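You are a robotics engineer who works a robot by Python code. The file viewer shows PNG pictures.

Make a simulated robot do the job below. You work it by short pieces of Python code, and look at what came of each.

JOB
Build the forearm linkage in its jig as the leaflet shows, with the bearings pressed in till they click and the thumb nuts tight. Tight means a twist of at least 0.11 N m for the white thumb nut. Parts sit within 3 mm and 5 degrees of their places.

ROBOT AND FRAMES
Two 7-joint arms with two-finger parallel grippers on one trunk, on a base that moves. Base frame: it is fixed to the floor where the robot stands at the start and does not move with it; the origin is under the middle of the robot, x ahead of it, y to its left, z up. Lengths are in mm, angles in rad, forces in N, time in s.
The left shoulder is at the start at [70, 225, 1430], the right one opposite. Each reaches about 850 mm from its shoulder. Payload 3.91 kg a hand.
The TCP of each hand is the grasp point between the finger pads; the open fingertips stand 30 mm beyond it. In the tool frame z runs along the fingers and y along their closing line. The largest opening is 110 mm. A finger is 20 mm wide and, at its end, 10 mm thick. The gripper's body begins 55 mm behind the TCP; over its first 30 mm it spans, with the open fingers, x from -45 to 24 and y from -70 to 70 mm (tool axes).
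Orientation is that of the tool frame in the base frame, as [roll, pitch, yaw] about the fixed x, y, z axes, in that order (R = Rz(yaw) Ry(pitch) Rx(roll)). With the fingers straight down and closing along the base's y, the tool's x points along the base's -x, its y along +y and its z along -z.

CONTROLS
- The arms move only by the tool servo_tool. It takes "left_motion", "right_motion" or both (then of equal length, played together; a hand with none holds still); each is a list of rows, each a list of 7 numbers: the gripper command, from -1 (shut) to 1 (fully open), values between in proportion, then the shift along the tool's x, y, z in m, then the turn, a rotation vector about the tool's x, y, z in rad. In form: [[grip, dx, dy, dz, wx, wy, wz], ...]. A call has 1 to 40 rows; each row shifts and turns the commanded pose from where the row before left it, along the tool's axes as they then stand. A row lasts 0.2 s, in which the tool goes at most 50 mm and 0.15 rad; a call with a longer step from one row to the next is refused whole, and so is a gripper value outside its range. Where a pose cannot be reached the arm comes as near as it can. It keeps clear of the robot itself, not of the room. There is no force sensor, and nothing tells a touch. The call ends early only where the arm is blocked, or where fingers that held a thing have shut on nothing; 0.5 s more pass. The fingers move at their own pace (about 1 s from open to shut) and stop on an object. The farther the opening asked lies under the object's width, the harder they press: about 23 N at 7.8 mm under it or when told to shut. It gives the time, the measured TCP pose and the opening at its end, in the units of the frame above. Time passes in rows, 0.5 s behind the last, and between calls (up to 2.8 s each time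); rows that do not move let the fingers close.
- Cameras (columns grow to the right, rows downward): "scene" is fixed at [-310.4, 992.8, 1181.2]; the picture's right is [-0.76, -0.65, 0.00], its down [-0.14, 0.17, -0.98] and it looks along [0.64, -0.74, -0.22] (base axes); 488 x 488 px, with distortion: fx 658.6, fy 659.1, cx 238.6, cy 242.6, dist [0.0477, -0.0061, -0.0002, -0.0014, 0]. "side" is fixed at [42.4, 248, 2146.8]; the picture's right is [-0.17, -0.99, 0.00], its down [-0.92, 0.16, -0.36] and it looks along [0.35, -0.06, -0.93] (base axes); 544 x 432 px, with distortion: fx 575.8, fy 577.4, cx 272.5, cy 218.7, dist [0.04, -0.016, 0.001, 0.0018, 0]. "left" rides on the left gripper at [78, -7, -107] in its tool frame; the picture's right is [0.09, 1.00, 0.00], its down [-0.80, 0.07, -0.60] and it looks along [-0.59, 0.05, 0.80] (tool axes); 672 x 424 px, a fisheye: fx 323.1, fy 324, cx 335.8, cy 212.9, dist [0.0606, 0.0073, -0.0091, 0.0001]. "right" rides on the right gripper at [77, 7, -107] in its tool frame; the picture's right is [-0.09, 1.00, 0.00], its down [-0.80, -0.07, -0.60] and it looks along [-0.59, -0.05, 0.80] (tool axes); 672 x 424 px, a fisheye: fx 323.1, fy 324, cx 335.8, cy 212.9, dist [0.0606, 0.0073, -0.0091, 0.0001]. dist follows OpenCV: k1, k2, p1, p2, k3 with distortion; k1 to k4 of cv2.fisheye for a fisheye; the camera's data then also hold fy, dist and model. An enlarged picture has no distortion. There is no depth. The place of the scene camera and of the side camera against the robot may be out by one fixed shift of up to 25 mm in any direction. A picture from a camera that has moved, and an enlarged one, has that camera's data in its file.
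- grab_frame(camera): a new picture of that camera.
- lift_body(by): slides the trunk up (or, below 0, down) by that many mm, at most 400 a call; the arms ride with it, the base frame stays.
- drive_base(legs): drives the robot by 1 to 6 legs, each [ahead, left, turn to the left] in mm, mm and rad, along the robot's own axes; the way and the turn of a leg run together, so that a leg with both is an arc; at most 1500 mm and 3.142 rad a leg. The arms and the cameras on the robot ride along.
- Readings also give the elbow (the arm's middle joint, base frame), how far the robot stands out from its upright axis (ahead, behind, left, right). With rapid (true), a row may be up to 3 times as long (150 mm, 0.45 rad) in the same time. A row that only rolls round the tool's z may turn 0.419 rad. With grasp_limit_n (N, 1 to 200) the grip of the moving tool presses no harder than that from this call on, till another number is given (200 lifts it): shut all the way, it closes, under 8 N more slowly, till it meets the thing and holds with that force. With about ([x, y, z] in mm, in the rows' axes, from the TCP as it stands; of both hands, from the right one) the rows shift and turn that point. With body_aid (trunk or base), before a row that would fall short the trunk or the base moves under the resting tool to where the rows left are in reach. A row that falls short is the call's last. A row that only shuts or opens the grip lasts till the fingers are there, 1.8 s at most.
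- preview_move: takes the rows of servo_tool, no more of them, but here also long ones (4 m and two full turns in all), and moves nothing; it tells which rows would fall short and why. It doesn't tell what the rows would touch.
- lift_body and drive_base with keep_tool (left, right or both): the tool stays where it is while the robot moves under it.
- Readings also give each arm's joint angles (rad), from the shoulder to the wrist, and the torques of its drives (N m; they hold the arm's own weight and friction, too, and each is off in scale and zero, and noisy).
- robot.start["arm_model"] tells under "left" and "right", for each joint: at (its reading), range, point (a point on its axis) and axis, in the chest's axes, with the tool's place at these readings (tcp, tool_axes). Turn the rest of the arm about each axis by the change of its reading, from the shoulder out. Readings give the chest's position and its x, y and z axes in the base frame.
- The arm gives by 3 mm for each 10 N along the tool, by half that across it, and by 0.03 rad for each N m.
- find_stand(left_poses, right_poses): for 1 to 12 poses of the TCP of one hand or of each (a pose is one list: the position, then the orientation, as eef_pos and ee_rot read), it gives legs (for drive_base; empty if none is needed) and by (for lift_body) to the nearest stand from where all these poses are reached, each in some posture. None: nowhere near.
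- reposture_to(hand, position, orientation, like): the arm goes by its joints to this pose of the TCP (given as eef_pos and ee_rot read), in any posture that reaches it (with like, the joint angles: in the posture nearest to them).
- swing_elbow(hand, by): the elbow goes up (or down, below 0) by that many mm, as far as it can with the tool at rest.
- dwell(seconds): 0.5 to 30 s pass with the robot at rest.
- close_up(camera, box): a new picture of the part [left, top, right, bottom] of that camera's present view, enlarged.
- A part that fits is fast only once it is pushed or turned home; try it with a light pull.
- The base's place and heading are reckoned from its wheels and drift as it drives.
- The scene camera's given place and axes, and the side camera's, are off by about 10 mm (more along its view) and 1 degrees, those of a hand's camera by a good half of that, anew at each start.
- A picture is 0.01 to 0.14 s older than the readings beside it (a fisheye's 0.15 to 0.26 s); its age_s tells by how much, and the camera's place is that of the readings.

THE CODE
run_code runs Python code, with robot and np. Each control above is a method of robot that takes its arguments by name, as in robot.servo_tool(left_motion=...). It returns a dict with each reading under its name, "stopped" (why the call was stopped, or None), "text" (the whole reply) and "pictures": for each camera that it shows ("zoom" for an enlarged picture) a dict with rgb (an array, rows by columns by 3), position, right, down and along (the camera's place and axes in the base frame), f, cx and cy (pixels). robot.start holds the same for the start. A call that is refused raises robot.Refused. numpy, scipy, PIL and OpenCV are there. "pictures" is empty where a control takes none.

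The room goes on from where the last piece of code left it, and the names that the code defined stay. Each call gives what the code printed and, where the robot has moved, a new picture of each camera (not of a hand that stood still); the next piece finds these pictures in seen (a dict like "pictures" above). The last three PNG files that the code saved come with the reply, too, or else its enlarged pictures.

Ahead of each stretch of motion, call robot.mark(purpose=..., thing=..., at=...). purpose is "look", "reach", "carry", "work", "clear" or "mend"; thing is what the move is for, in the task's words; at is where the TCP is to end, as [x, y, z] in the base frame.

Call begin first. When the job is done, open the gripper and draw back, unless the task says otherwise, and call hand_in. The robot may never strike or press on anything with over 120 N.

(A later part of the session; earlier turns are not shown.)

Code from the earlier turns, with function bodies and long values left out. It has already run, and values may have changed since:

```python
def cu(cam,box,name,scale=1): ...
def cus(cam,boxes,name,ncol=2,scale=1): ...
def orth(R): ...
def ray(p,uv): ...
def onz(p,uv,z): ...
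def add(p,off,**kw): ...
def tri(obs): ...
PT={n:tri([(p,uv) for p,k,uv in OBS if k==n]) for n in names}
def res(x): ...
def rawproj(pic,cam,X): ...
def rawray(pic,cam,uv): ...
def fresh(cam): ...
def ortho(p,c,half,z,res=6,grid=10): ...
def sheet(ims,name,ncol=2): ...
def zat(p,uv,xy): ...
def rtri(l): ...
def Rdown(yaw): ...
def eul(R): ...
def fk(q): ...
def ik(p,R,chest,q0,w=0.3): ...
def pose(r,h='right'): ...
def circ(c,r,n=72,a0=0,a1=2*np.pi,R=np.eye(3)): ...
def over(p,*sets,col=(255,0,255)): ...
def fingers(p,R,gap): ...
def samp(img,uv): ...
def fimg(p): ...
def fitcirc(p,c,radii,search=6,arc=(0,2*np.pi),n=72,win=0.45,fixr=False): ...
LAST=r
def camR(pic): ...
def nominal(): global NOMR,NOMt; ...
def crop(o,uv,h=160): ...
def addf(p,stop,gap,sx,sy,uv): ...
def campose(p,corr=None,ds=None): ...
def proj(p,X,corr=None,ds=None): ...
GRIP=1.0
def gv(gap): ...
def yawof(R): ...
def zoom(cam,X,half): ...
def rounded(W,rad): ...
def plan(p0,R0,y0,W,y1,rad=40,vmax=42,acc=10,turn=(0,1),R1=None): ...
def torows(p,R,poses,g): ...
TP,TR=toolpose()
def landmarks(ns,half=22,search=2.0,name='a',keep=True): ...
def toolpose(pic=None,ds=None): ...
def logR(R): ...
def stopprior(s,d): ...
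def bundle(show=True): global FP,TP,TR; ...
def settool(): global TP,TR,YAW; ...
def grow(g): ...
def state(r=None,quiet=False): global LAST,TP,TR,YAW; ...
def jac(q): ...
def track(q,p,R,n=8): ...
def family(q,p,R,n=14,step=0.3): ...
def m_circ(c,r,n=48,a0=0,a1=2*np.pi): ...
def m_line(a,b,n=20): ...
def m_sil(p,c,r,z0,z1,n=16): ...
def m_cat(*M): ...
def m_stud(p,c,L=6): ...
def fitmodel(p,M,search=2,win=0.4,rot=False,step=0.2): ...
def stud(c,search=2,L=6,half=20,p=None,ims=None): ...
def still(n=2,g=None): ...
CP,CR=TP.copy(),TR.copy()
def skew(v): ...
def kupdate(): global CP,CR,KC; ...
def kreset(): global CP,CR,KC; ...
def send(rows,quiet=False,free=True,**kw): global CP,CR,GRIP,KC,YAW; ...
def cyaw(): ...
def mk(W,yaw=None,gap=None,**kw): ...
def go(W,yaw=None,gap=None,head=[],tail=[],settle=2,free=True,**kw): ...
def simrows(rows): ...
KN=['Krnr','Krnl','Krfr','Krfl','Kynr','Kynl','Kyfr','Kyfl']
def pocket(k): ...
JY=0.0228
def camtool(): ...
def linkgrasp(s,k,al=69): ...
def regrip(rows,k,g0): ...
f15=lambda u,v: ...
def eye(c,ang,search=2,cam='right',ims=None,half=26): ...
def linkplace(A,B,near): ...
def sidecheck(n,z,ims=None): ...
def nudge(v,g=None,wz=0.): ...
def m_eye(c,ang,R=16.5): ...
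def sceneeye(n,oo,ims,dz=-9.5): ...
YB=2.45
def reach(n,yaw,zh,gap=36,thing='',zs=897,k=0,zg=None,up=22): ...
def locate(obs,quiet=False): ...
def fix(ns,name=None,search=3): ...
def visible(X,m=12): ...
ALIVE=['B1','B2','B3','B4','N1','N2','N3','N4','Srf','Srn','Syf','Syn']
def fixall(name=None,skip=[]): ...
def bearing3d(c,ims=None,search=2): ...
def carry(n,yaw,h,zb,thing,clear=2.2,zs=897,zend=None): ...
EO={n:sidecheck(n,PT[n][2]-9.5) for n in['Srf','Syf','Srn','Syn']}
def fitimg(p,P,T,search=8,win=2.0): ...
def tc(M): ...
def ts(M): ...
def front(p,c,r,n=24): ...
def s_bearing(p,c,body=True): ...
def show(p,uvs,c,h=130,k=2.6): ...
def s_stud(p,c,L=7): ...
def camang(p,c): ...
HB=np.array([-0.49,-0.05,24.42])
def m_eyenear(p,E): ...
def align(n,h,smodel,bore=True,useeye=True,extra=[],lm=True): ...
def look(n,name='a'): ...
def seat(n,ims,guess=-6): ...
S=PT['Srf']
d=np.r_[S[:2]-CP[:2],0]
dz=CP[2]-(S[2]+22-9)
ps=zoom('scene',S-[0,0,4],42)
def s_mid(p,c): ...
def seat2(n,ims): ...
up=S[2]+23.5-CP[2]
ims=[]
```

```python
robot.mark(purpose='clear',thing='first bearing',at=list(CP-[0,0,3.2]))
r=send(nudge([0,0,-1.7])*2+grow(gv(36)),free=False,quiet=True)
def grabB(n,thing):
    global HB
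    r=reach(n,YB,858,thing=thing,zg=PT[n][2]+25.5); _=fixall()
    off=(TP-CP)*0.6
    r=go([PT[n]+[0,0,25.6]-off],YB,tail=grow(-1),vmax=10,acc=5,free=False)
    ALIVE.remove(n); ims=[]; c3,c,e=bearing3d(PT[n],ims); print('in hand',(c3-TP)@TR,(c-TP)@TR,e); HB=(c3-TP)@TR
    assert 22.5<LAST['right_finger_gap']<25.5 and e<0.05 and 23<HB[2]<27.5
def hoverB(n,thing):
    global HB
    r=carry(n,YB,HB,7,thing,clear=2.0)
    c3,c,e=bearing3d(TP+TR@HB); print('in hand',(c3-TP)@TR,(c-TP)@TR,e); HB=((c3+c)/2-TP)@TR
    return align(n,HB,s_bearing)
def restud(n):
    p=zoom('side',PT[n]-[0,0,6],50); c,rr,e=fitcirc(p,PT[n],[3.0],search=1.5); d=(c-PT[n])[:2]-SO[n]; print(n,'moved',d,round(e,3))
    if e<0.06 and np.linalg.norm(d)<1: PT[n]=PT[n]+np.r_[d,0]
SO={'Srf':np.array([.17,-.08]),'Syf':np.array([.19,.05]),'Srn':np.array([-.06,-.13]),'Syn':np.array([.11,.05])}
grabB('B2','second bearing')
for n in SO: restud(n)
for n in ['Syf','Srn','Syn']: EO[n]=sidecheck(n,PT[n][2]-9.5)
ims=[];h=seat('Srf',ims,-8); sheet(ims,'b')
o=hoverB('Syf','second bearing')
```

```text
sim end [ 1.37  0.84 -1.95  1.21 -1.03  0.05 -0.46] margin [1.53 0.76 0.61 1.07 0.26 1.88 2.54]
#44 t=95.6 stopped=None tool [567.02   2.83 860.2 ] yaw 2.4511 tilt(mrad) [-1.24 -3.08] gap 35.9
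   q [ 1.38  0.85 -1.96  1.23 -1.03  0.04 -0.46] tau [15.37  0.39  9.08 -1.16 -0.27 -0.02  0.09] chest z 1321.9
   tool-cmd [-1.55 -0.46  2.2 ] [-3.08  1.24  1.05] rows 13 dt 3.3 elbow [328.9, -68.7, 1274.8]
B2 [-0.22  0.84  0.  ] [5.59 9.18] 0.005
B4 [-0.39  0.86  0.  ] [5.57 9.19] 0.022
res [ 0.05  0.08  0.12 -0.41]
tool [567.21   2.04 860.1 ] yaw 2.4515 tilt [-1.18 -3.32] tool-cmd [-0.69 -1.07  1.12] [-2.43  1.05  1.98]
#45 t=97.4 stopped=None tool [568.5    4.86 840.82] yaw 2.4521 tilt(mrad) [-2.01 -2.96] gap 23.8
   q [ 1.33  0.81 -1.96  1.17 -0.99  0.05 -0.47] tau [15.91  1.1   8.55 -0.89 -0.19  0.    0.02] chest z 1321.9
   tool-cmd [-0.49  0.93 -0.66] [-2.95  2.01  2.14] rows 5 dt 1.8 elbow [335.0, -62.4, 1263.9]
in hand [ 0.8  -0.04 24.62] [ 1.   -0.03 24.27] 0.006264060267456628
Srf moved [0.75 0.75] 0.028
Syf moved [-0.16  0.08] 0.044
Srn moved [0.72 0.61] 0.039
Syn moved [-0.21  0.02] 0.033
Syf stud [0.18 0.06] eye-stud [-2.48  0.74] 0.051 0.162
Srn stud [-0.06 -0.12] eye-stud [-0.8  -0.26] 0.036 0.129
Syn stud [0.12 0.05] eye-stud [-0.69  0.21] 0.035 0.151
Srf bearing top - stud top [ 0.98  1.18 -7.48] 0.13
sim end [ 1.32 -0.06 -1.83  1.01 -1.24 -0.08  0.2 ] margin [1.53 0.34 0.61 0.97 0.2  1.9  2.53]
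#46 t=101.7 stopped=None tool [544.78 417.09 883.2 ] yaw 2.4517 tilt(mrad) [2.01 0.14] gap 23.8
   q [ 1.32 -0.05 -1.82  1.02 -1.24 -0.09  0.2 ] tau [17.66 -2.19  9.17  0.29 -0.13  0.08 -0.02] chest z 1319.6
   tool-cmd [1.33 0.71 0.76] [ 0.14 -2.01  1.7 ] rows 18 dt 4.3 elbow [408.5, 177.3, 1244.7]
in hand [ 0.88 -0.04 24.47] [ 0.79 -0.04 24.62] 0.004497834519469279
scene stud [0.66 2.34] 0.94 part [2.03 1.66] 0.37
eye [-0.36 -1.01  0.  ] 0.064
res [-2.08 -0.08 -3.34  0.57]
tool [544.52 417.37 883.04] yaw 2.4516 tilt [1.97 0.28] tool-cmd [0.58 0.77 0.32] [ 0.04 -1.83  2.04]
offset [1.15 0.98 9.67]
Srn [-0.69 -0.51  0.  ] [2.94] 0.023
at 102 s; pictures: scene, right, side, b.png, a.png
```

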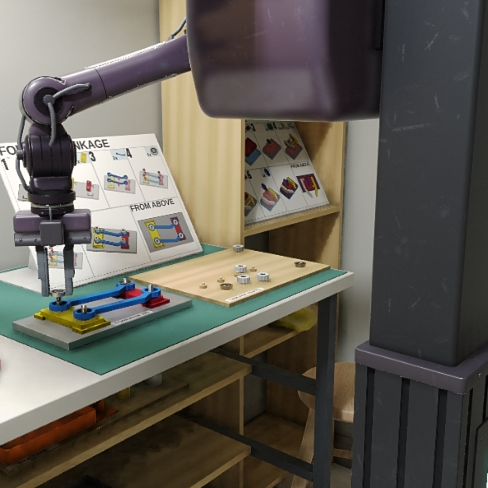

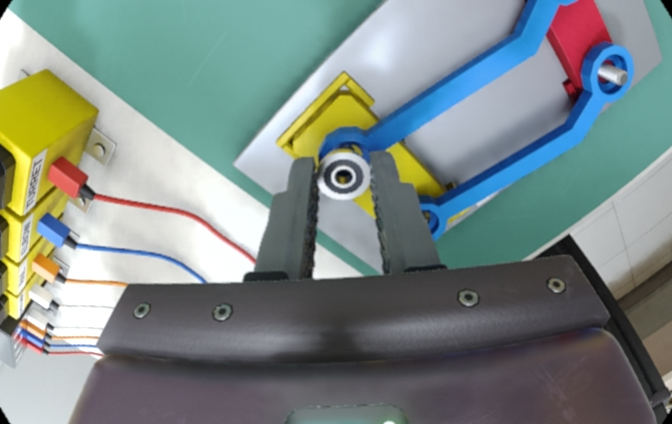

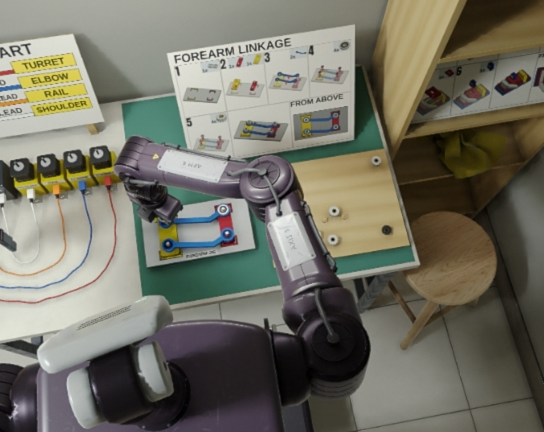

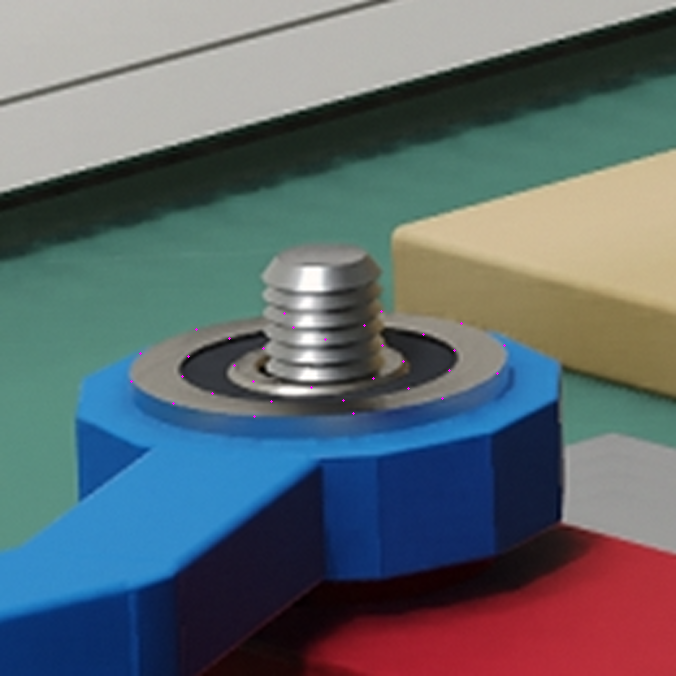

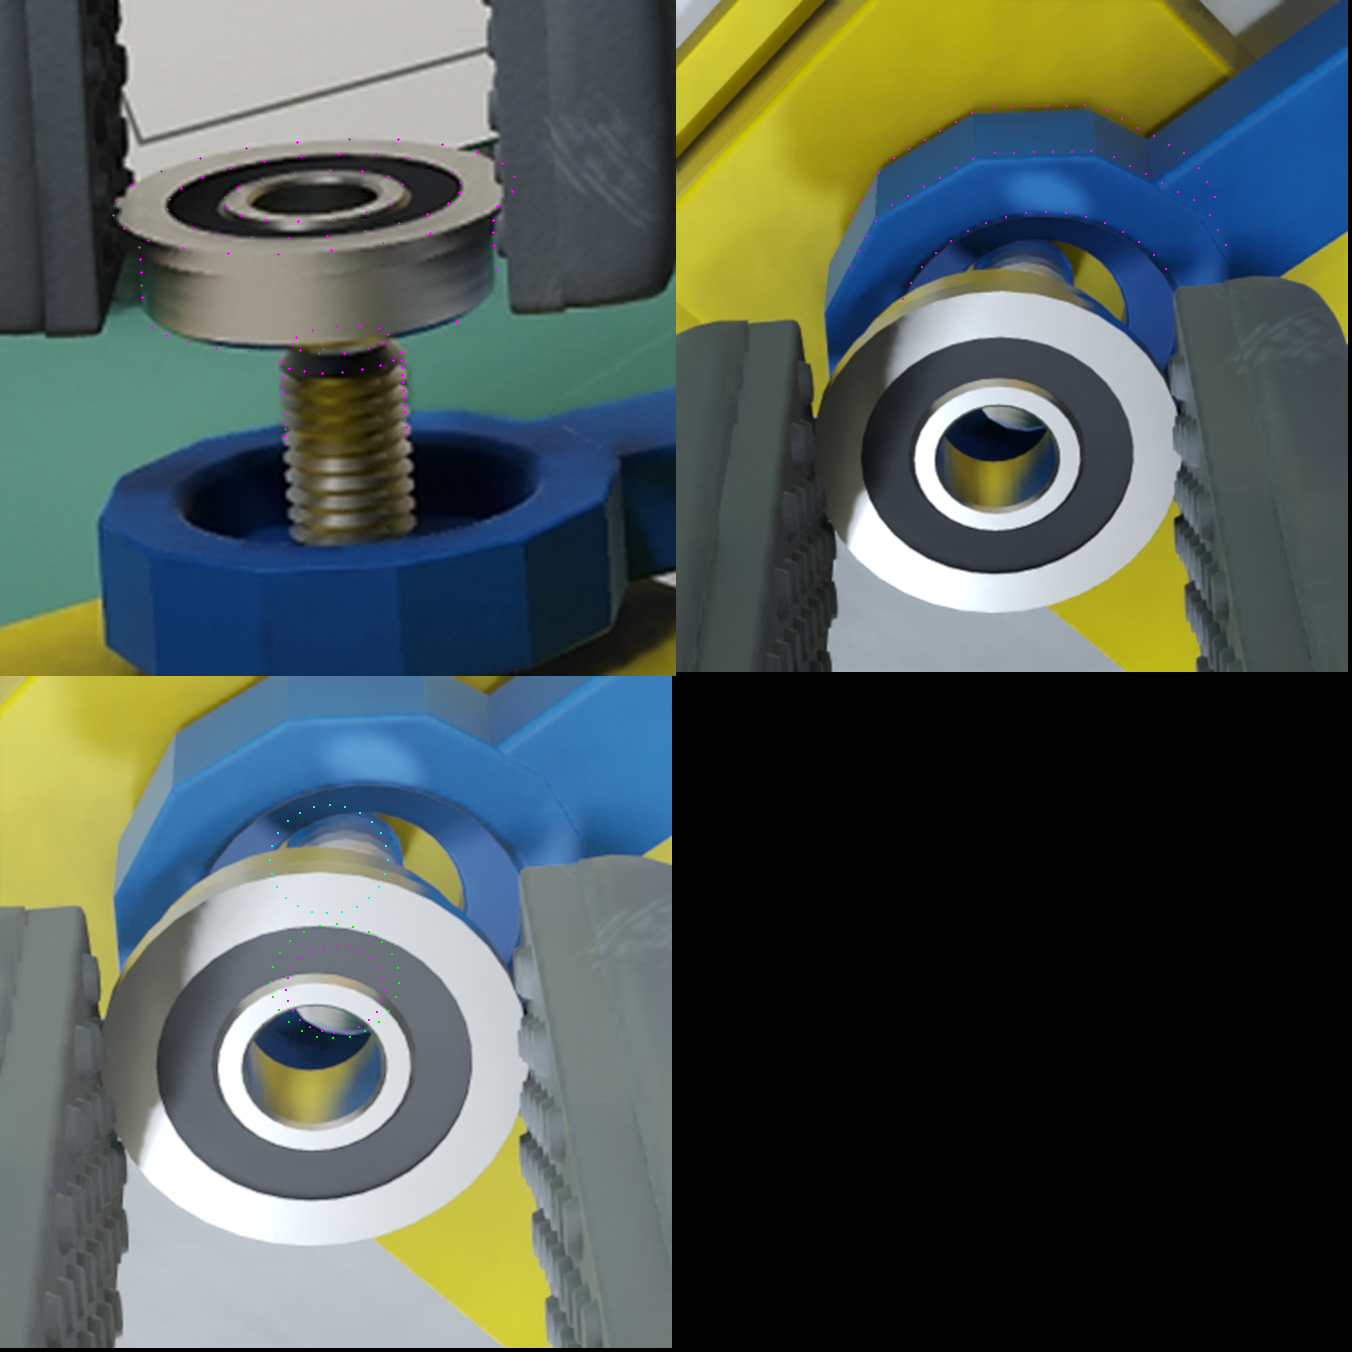

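```python
PT['Srf']=PT['Srf']+[.75,.75,0]
r=robot.dwell(seconds=0.5); state(r)
o=align('Syf',HB,s_bearing)
ims=[]
for k in ['Krnl','Kynl']:
    p=zoom('side',PT[k],50); ims.append(show(p,proj(p,np.array([PT[q] for q in KN])),proj(p,PT[k]),100,3))
sheet(ims,'b')
```

```text
#47 t=102.2 stopped=None tool [544.99 417.19 883.32] yaw 2.4505 tilt(mrad) [1.5  0.39] gap 23.8
   q [ 1.32 -0.05 -1.82  1.01 -1.24 -0.09  0.2 ] tau [17.31 -2.64  9.07 -0.1  -0.19  0.05  0.03] chest z 1319.6
scene stud [0.6  2.34] 1.06 part [3.35 1.1 ] 0.37
eye [-0.09  0.48  0.  ] 0.058
res [ 0.25 -0.03  0.96 -0.43]
tool [544.74 416.66 883.06] yaw 2.4505 tilt [1.48 0.16] tool-cmd [0.8  0.06 0.34] [-0.07 -1.33  0.92]
offset [1.36 0.27 9.69]
Srn [-0.37  0.36  0.  ] [2.94] 0.023
at 102 s; pictures: scene, side, a.png, b.png
```

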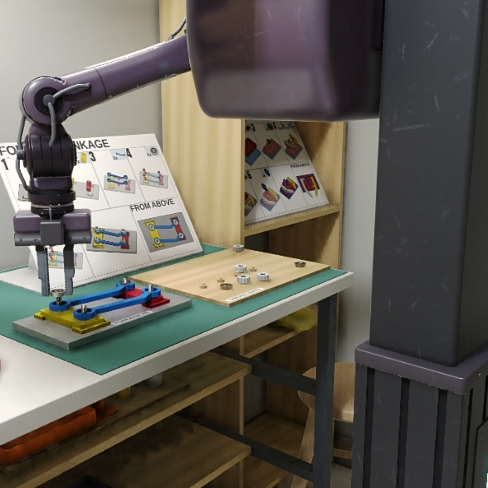

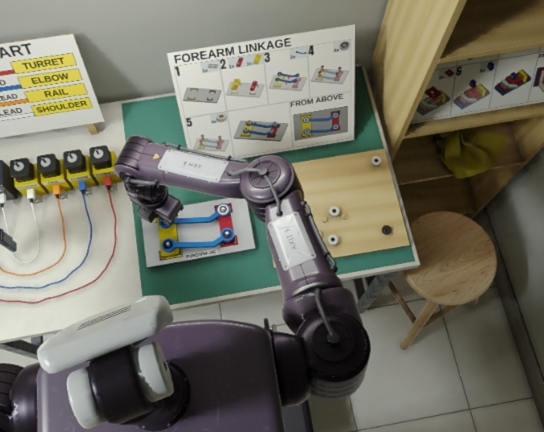

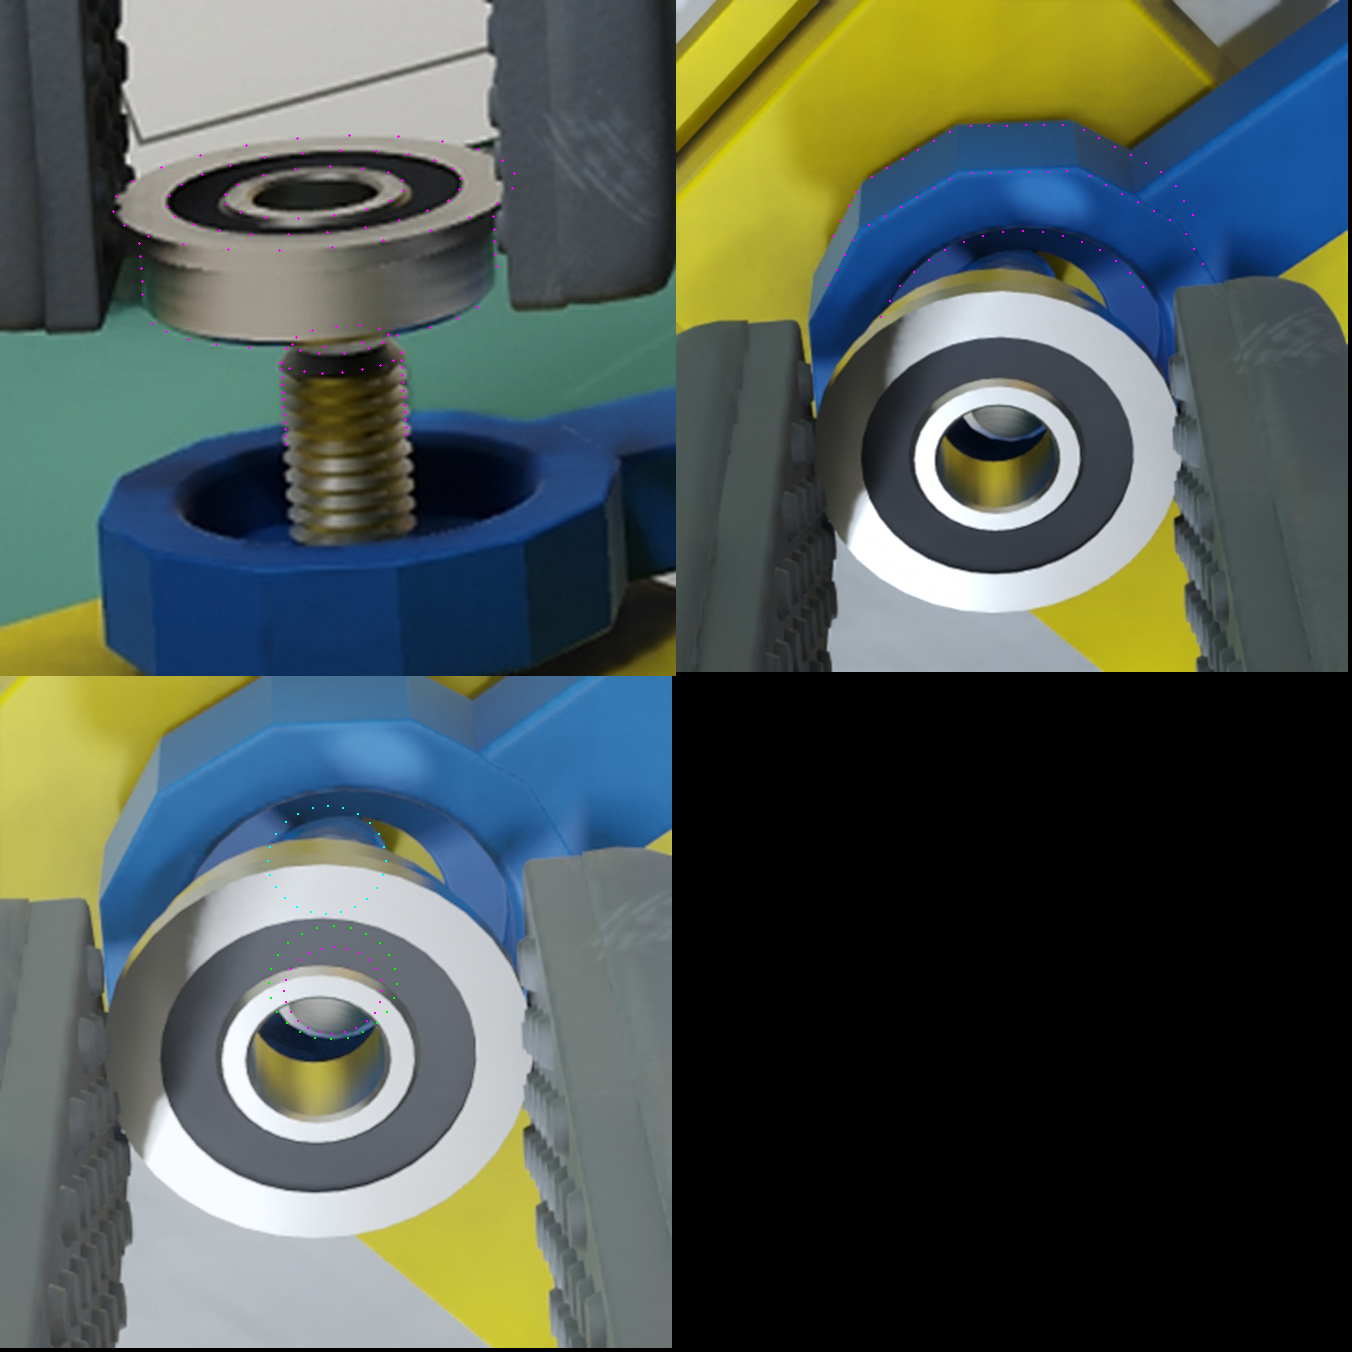

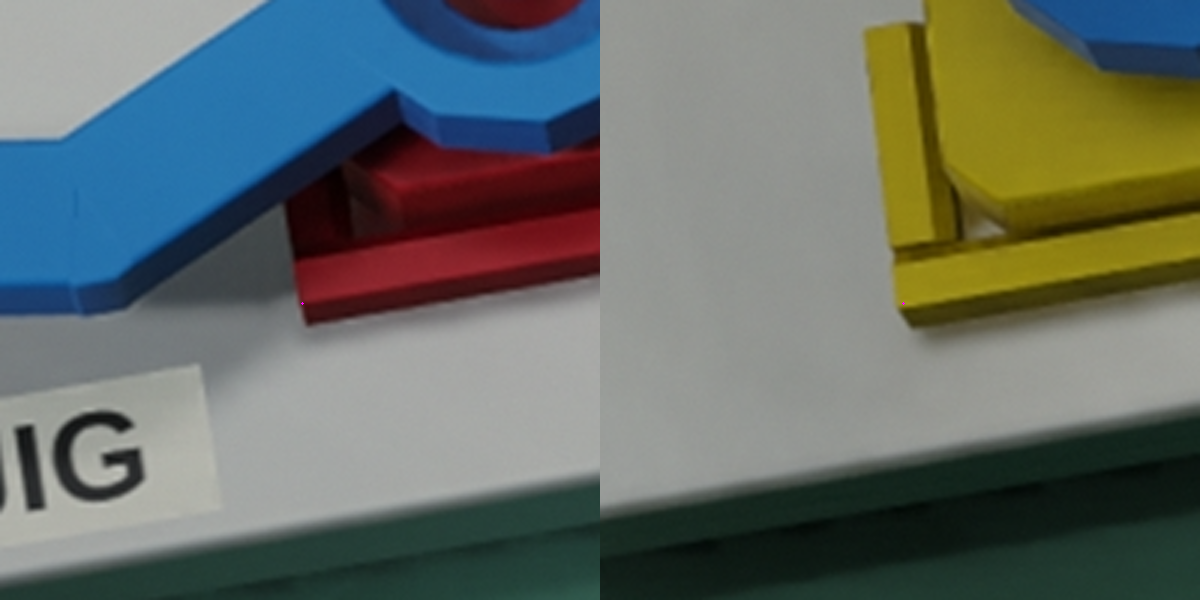

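```python
r=send(nudge(np.r_[-o[:2]*0.5,-1.0])+nudge(np.r_[-o[:2]*0.3,-1.1])+still(3),free=False)
o=align('Syf',HB,s_bearing)
assert np.linalg.norm(o[:2])<0.9
def slide(o,top):
    L=o[2]-top; w=np.array([.7,1.1,2,3,2.4,1.3,.7]); w=w/w.sum()*L
    return sum([nudge(np.r_[-o[:2]*(0.7 if i==0 else 0.15 if i==1 else 0),-a]) for i,a in enumerate(w)],[])
r=send(slide(o,-2.6)+still(2),free=False)
look('Syf','b')
```

```text
#48 t=103.3 stopped=None tool [544.87 417.67 881.39] yaw 2.4511 tilt(mrad) [0.65 0.46] gap 23.8
   q [ 1.32 -0.05 -1.82  1.02 -1.24 -0.09  0.2 ] tau [17.11 -3.    9.12  0.07 -0.16  0.04  0.  ] chest z 1319.6
   tool-cmd [2.02 1.28 0.77] [ 0.23 -0.51  1.53] rows 5 dt 1.1 elbow [408.6, 177.3, 1241.1]
scene stud [0.77 3.59] 0.95 part [10.85  4.69] 0.34
eye [0.02 0.66 0.  ] 0.06
res [-0.16 -0.27  1.14 -0.33]
tool [543.7  416.46 880.56] yaw 2.4513 tilt [0.58 0.04] tool-cmd [ 0.85  0.07 -0.06] [-0.19 -0.44  1.67]
offset [0.3  0.06 7.19]
Srn [-0.26  0.31  0.  ] [2.94] 0.023
#49 t=105.2 stopped=None tool [543.95 417.48 871.13] yaw 2.4511 tilt(mrad) [ 3.9 -0.3] gap 23.8
   q [ 1.3  -0.06 -1.83  1.   -1.22 -0.1   0.19] tau [15.55 -3.47  8.55  1.07 -0.48  0.49  0.04] chest z 1319.6
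   tool-cmd [1.35 1.14 0.3 ] [-0.53 -3.75  1.45] rows 9 dt 1.9 elbow [405.6, 180.9, 1239.4]
in hand [ 0.81 -0.05 24.57] [ 0.83 -0.05 24.54] 0.021347369663104132
scene [9.2  0.29] 0.39295777900804596 top-stud [-0.13 -0.2  -2.43]
at 105 s; pictures: scene, right, side, a.png, b.png
```

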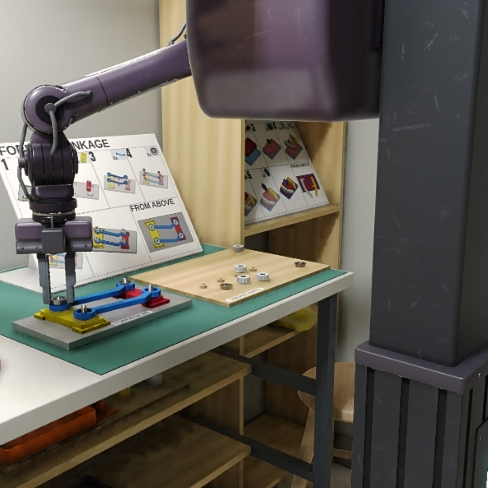

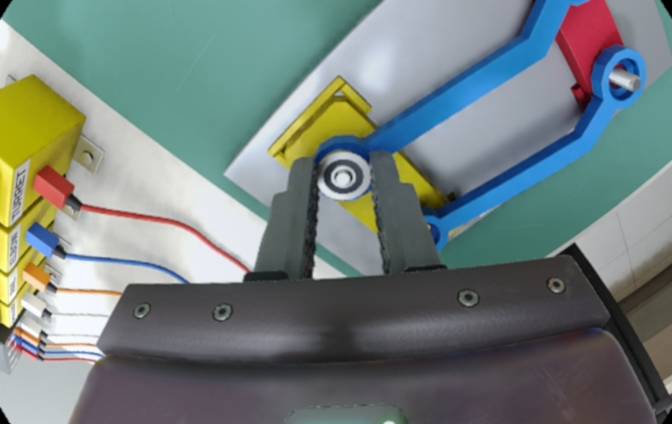

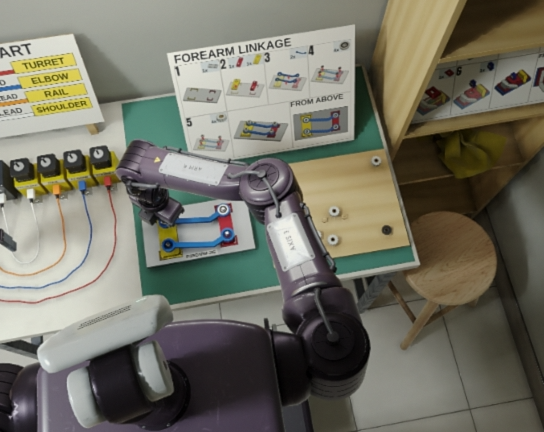

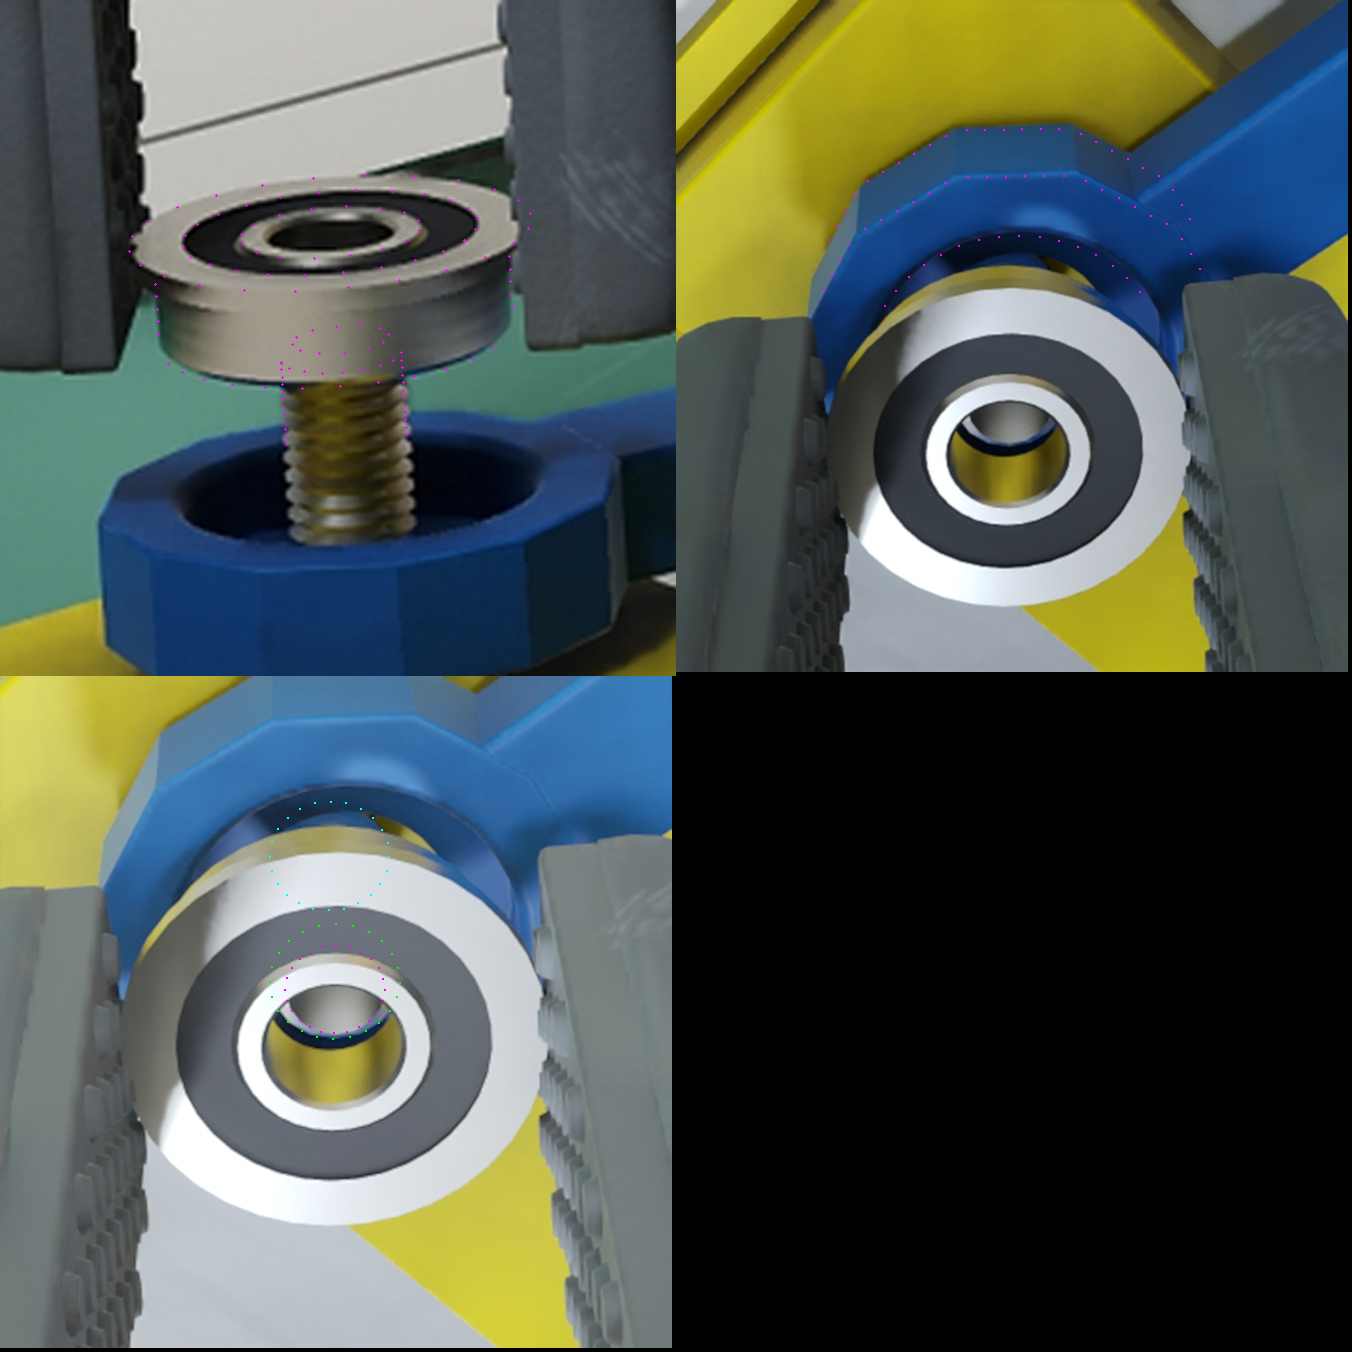

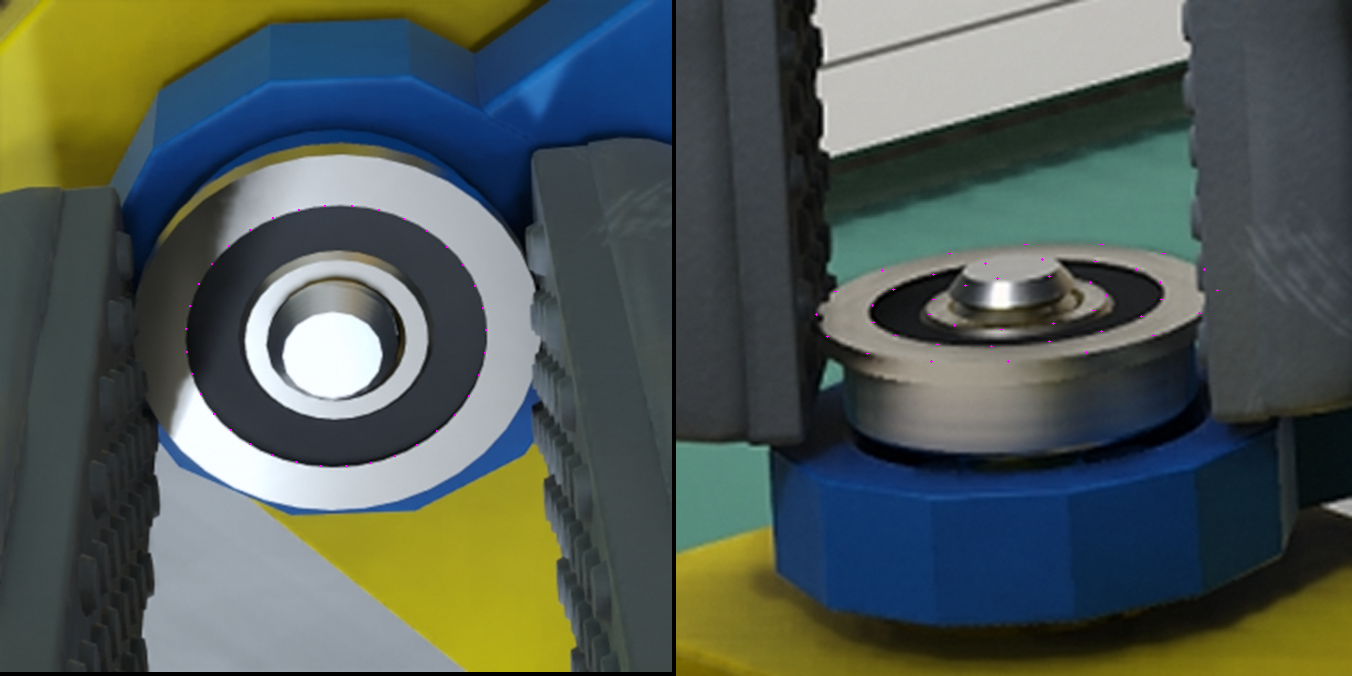

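```python
def roll(a,g=None,step=0.4):
    n=int(np.ceil(abs(a)/step)); return [[GRIP if g is None else g,0,0,0,0,0,a/n]]*n
S=PT['Syf']
robot.mark(purpose='mend',thing='second blue link',at=[S[0],S[1],S[2]+15.5])
r=send(grow(gv(44)),free=False,quiet=True)
r=send(nudge([0.4,-0.4,1.0])+roll(cyaw()-1.35),free=False)
r=send(nudge(np.r_[S[:2]-CP[:2]-[0.5,0],-3.3])+nudge([0,0,-3.2])+still(2),free=False)
ims=[]; c,e,p=stud(S,3,1.8,ims=ims); print('stud in tool',(c-TP)@TR,e); es=eye(S+np.r_[EO['Syf'],-9.5],JY,ims=ims); print('eye in tool',(es[0]-TP)@TR,es[1])
sheet(ims+[zoom('scene',S,42)],'a')
```

```text
#51 t=107.2 stopped=None tool [545.22 415.03 870.94] yaw 1.3430 tilt(mrad) [-2.73 -3.5 ] gap 43.9
   q [ 1.19 -0.04 -1.61  0.94 -1.32 -0.29  1.18] tau [16.6  -3.5   8.71  1.13 -0.2   0.15 -0.06] chest z 1320.0
   tool-cmd [ 2.22 -0.91 -0.89] [-3.74  2.87 -6.95] rows 4 dt 1.2 elbow [397.9, 175.9, 1209.0]
#52 t=108.1 stopped=None tool [544.72 416.4  865.37] yaw 1.3522 tilt(mrad) [-1.96 -4.26] gap 43.9
   q [ 1.18 -0.05 -1.62  0.92 -1.31 -0.29  1.16] tau [17.24 -2.82  8.84  1.82 -0.28  0.07  0.  ] chest z 1320.0
   tool-cmd [1.13 0.5  0.04] [-4.49  2.11  2.19] rows 4 dt 0.9 elbow [401.7, 177.1, 1205.3]
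stud in tool [-1.04  0.03 16.54] 0.10026235342425127
eye in tool [-1.29  2.15 26.04] 0.09126490140401075
at 108 s; pictures: scene, right, side, a.png
```

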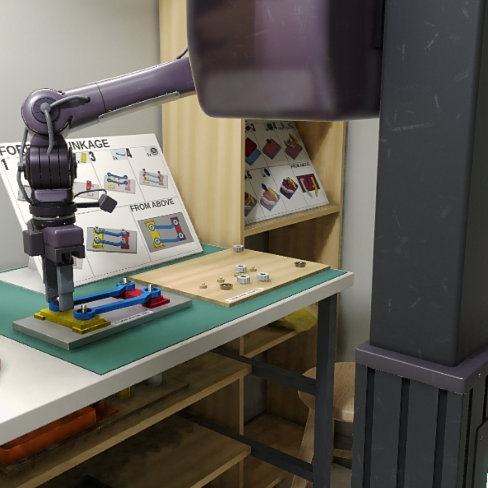

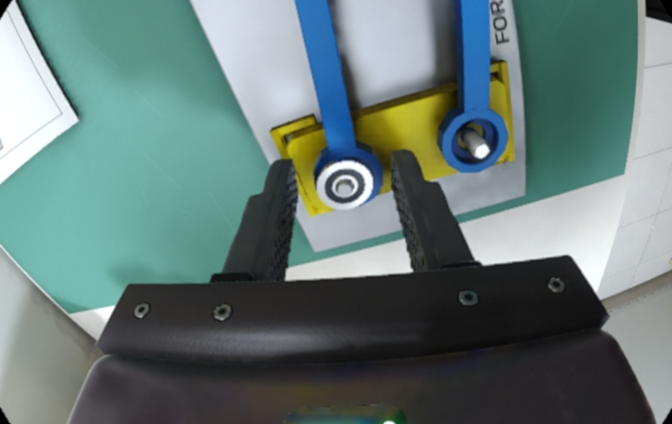

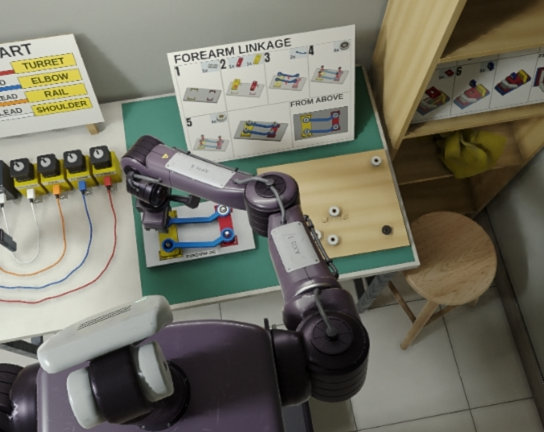

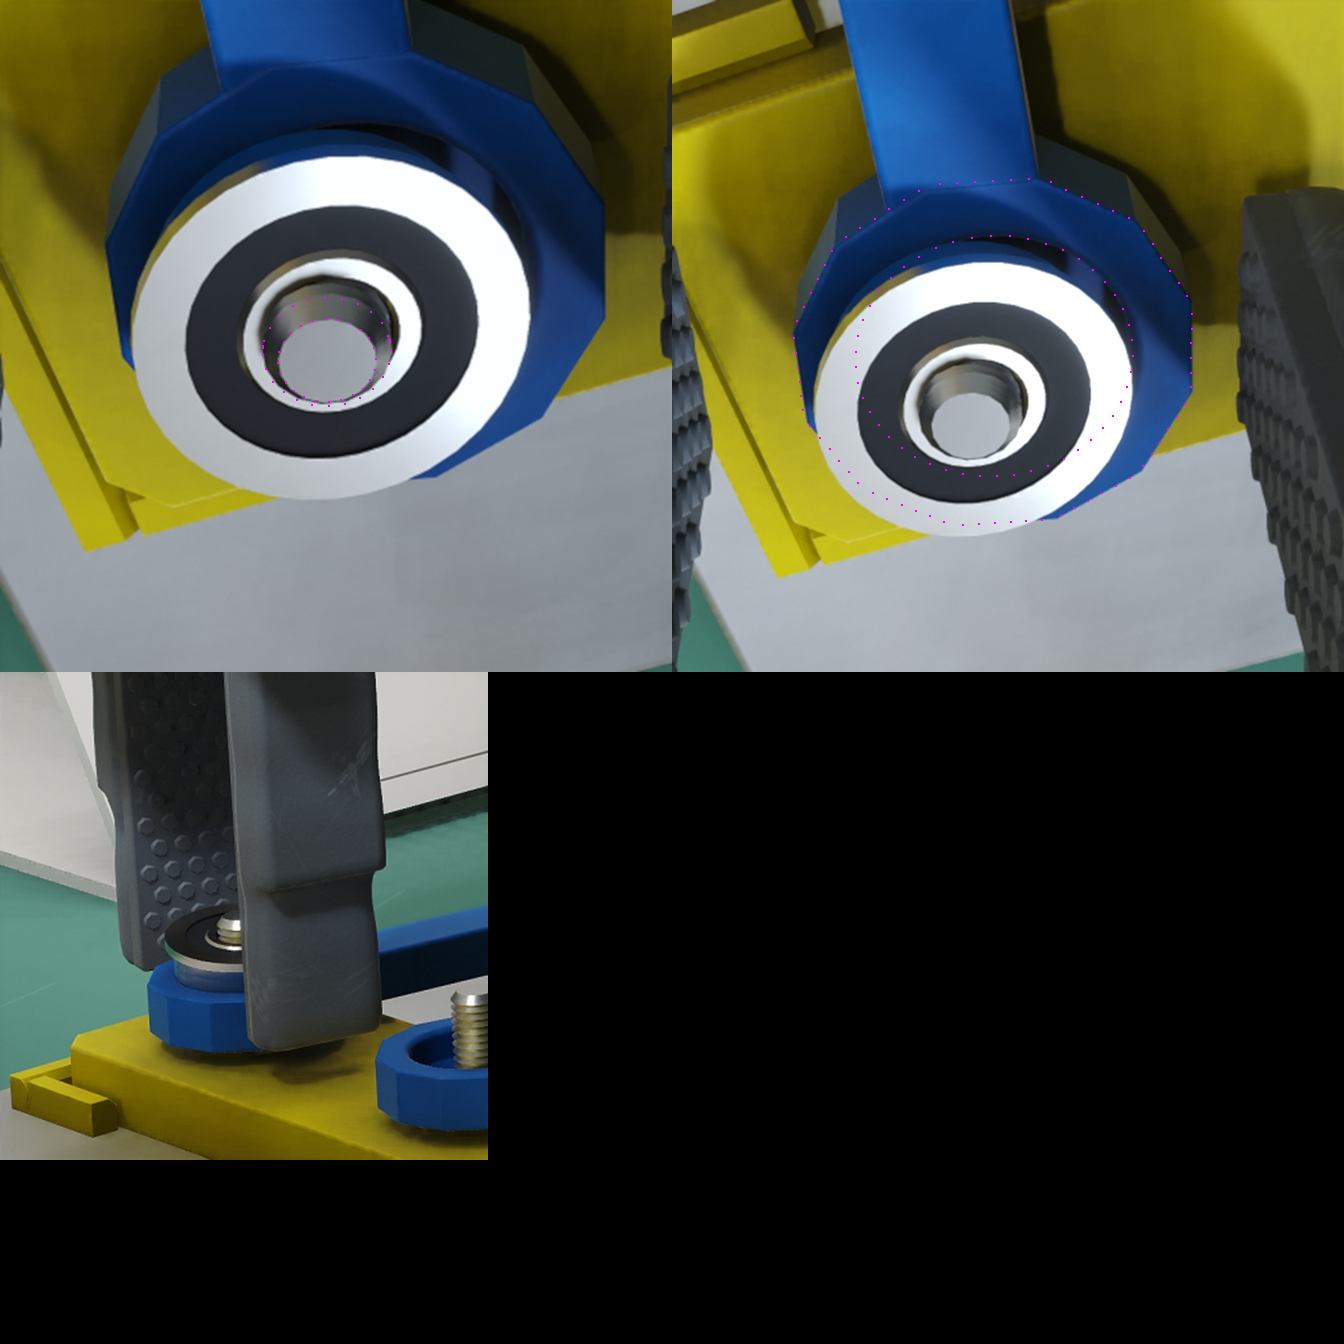

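```python
r=send(grow(gv(31))+still(1,gv(31)),free=False,grasp_limit_n=8)
def handseat(n,ims=None,guess=-6.5):
    """bearing top below stud top, from the hand camera (assumes both share an axis)"""
    S=PT[n]; p=zoom('right',S-[0,0,4],22); c,rr,e=fitcirc(p,S,[3.0],search=2.5); b,rb,eb=fitcirc(p,S+[0,0,guess],[9.15,12.5],search=3.5)
    if ims is not None: ims.append(over(p,circ(c,rr[0],24),circ(b,rb[0],36)))
    X=zat(p,proj(p,b),c); print(n,'bearing-stud',X-c,round(e,3),round(eb,3),rb,'stud in tool',(c-TP)@TR); return (X-c)[2],c
ims=[]; h,c=handseat('Syf',ims); sheet(ims+[zoom('scene',S,42)],'a')
```

```text
#53 t=109.5 stopped=None tool [545.04 416.06 865.71] yaw 1.3509 tilt(mrad) [ 1.32 -0.02] gap 32.1
   q [ 1.18 -0.04 -1.62  0.92 -1.3  -0.29  1.16] tau [16.54 -3.49  8.66  1.77 -0.22  0.05  0.04] chest z 1320.0
   tool-cmd [1.45 0.16 0.39] [-0.25 -1.17  0.94] rows 2 dt 1.4 elbow [398.2, 176.8, 1205.4]
Syf bearing-stud [ 0.2  -0.05 -6.38] 0.031 0.002 [ 9.21 12.54] stud in tool [-1.17  0.33 16.89]
at 110 s; pictures: scene, right, side, a.png
```

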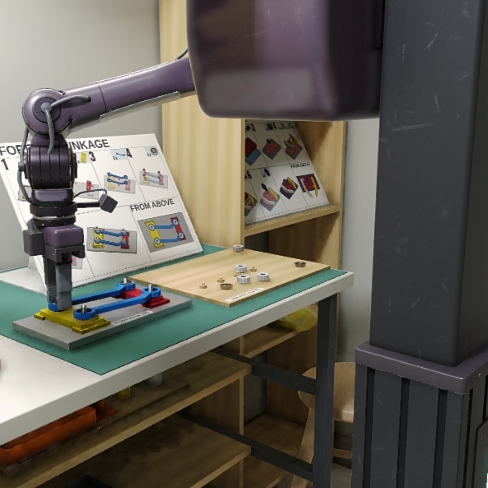

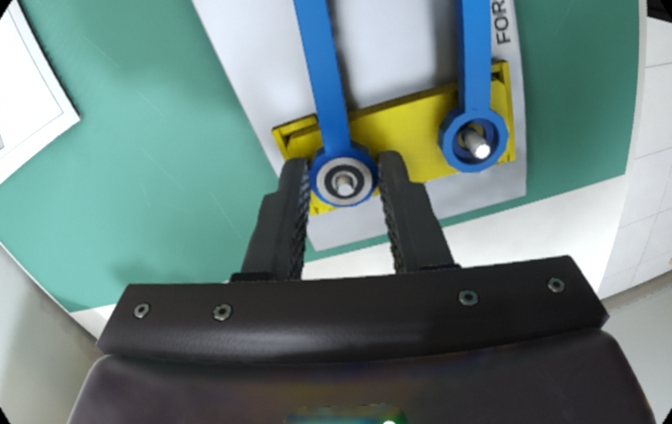

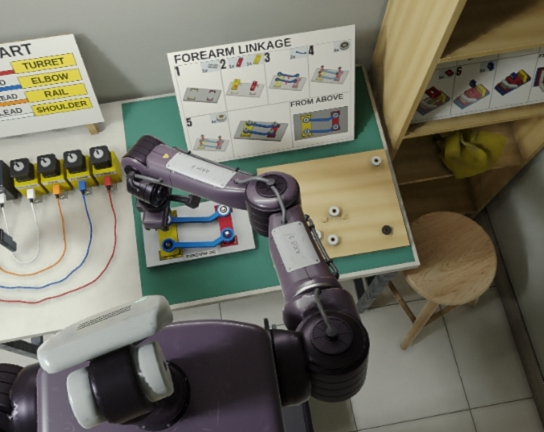

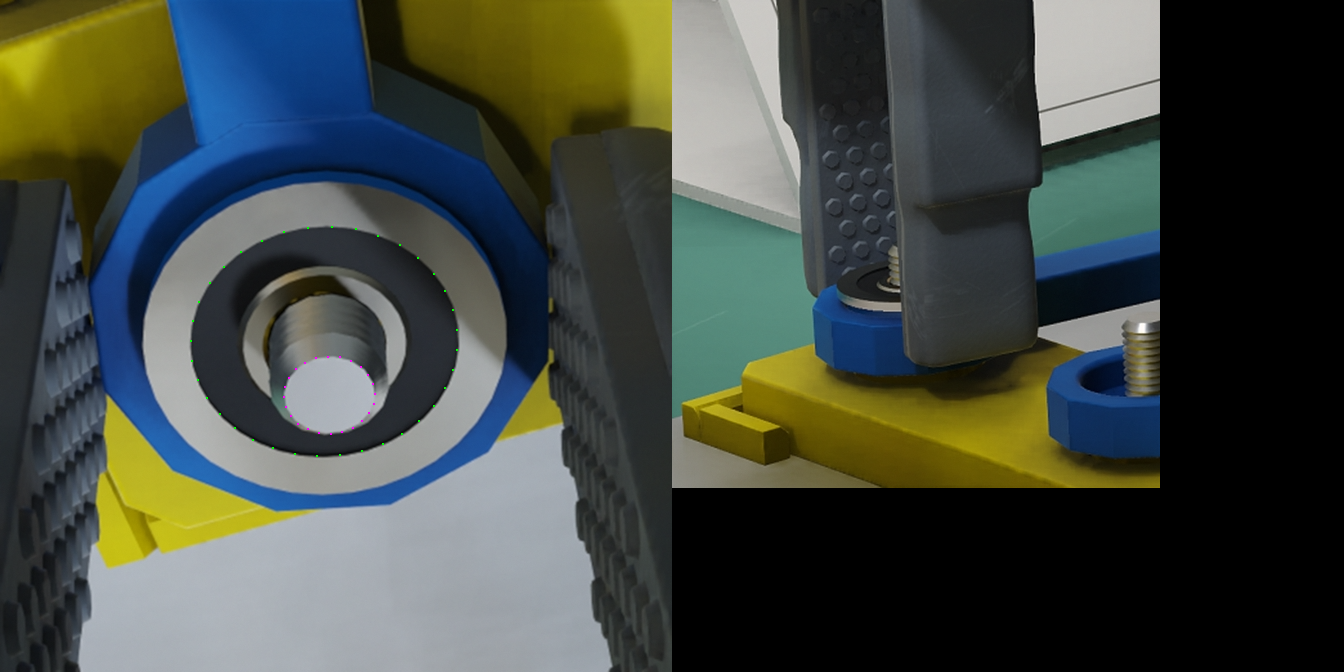

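```python
def press(n,thing,head=[]):
    S=PT[n]; robot.mark(purpose='work',thing=thing,at=[S[0],S[1],S[2]+22])
    g=head[-1][0] if head else GRIP
    d=np.r_[S[:2]-CP[:2]-[0.4,0],S[2]+26-CP[2]]
    rows=head+nudge(d/2,g)*2+grow(gv(13))+sum([nudge([0,0,-a],gv(13)) for a in (2,2.5,3,3,3,2.5,2)],[])+still(1,gv(13))
    r=send(rows,free=False,grasp_limit_n=200)
def sceneview(n):
    ps=zoom('scene',PT[n]-[0,0,4],42); return show(ps,[],proj(ps,PT[n]-[0,0,6]))
def pull(n):
    S=PT[n]; ims=[]; up=S[2]+23.0-CP[2]
    r=send(nudge([0,0,up/3])*3+grow(gv(29))+nudge([0,0,-3.2],gv(29))+still(1,gv(29))+grow(-1),free=False,grasp_limit_n=10)
    h0,c=handseat(n,ims,-7.7); ims.append(sceneview(n))
    assert 22<LAST['right_finger_gap']<25.5
    r=send(nudge([0,0,1.5])*2+still(2),free=False); h1,c=handseat(n,ims,-6); ims.append(sceneview(n)); sheet(ims,'a')
press('Syf','second bearing',grow(gv(36))); pull('Syf')
```

```text
#54 t=113.4 stopped=None tool [545.25 416.73 871.53] yaw 1.3525 tilt(mrad) [ 2.6  -2.83] gap 12.9
   q [ 1.19 -0.07 -1.61  0.89 -1.31 -0.29  1.15] tau [ 3.94 -2.43  1.92 -0.92  1.42  0.3   0.01] chest z 1321.9
   tool-cmd [ 1.56  0.83 14.7 ] [-3.06 -2.45  2.54] rows 12 dt 3.9 elbow [397.0, 183.2, 1209.4]
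#55 t=116.1 stopped=None tool [543.38 417.97 869.67] yaw 1.3474 tilt(mrad) [ 1.53 -0.01] gap 24.4
   q [ 1.19 -0.04 -1.61  0.93 -1.32 -0.3   1.17] tau [14.91 -3.41  7.6   0.71 -0.05  0.16 -0.02] chest z 1320.7
   tool-cmd [-0.3   2.07  1.04] [-0.24 -1.38 -2.57] rows 7 dt 2.7 elbow [395.3, 174.7, 1207.1]
Syf bearing-stud [-0.36  0.1  -7.45] 0.026 0.002 [ 9.15 12.45] stud in tool [ 0.21 -0.41 20.84]
#56 t=117.0 stopped=None tool [544.83 416.64 871.37] yaw 1.3473 tilt(mrad) [ 1.45 -1.36] gap 24.3
   q [ 1.19 -0.04 -1.6   0.94 -1.32 -0.3   1.17] tau [17.56 -2.85  8.42  1.94 -0.29  0.03  0.  ] chest z 1320.5
   tool-cmd [ 1.15  0.74 -0.26] [-1.59 -1.3  -2.75] rows 4 dt 0.9 elbow [397.3, 174.3, 1207.5]
Syf bearing-stud [ 0.25 -0.07 -7.62] 0.037 0.003 [ 9.15 12.46] stud in tool [-0.86  0.16 22.54]
at 117 s; pictures: scene, right, side, a.png
```

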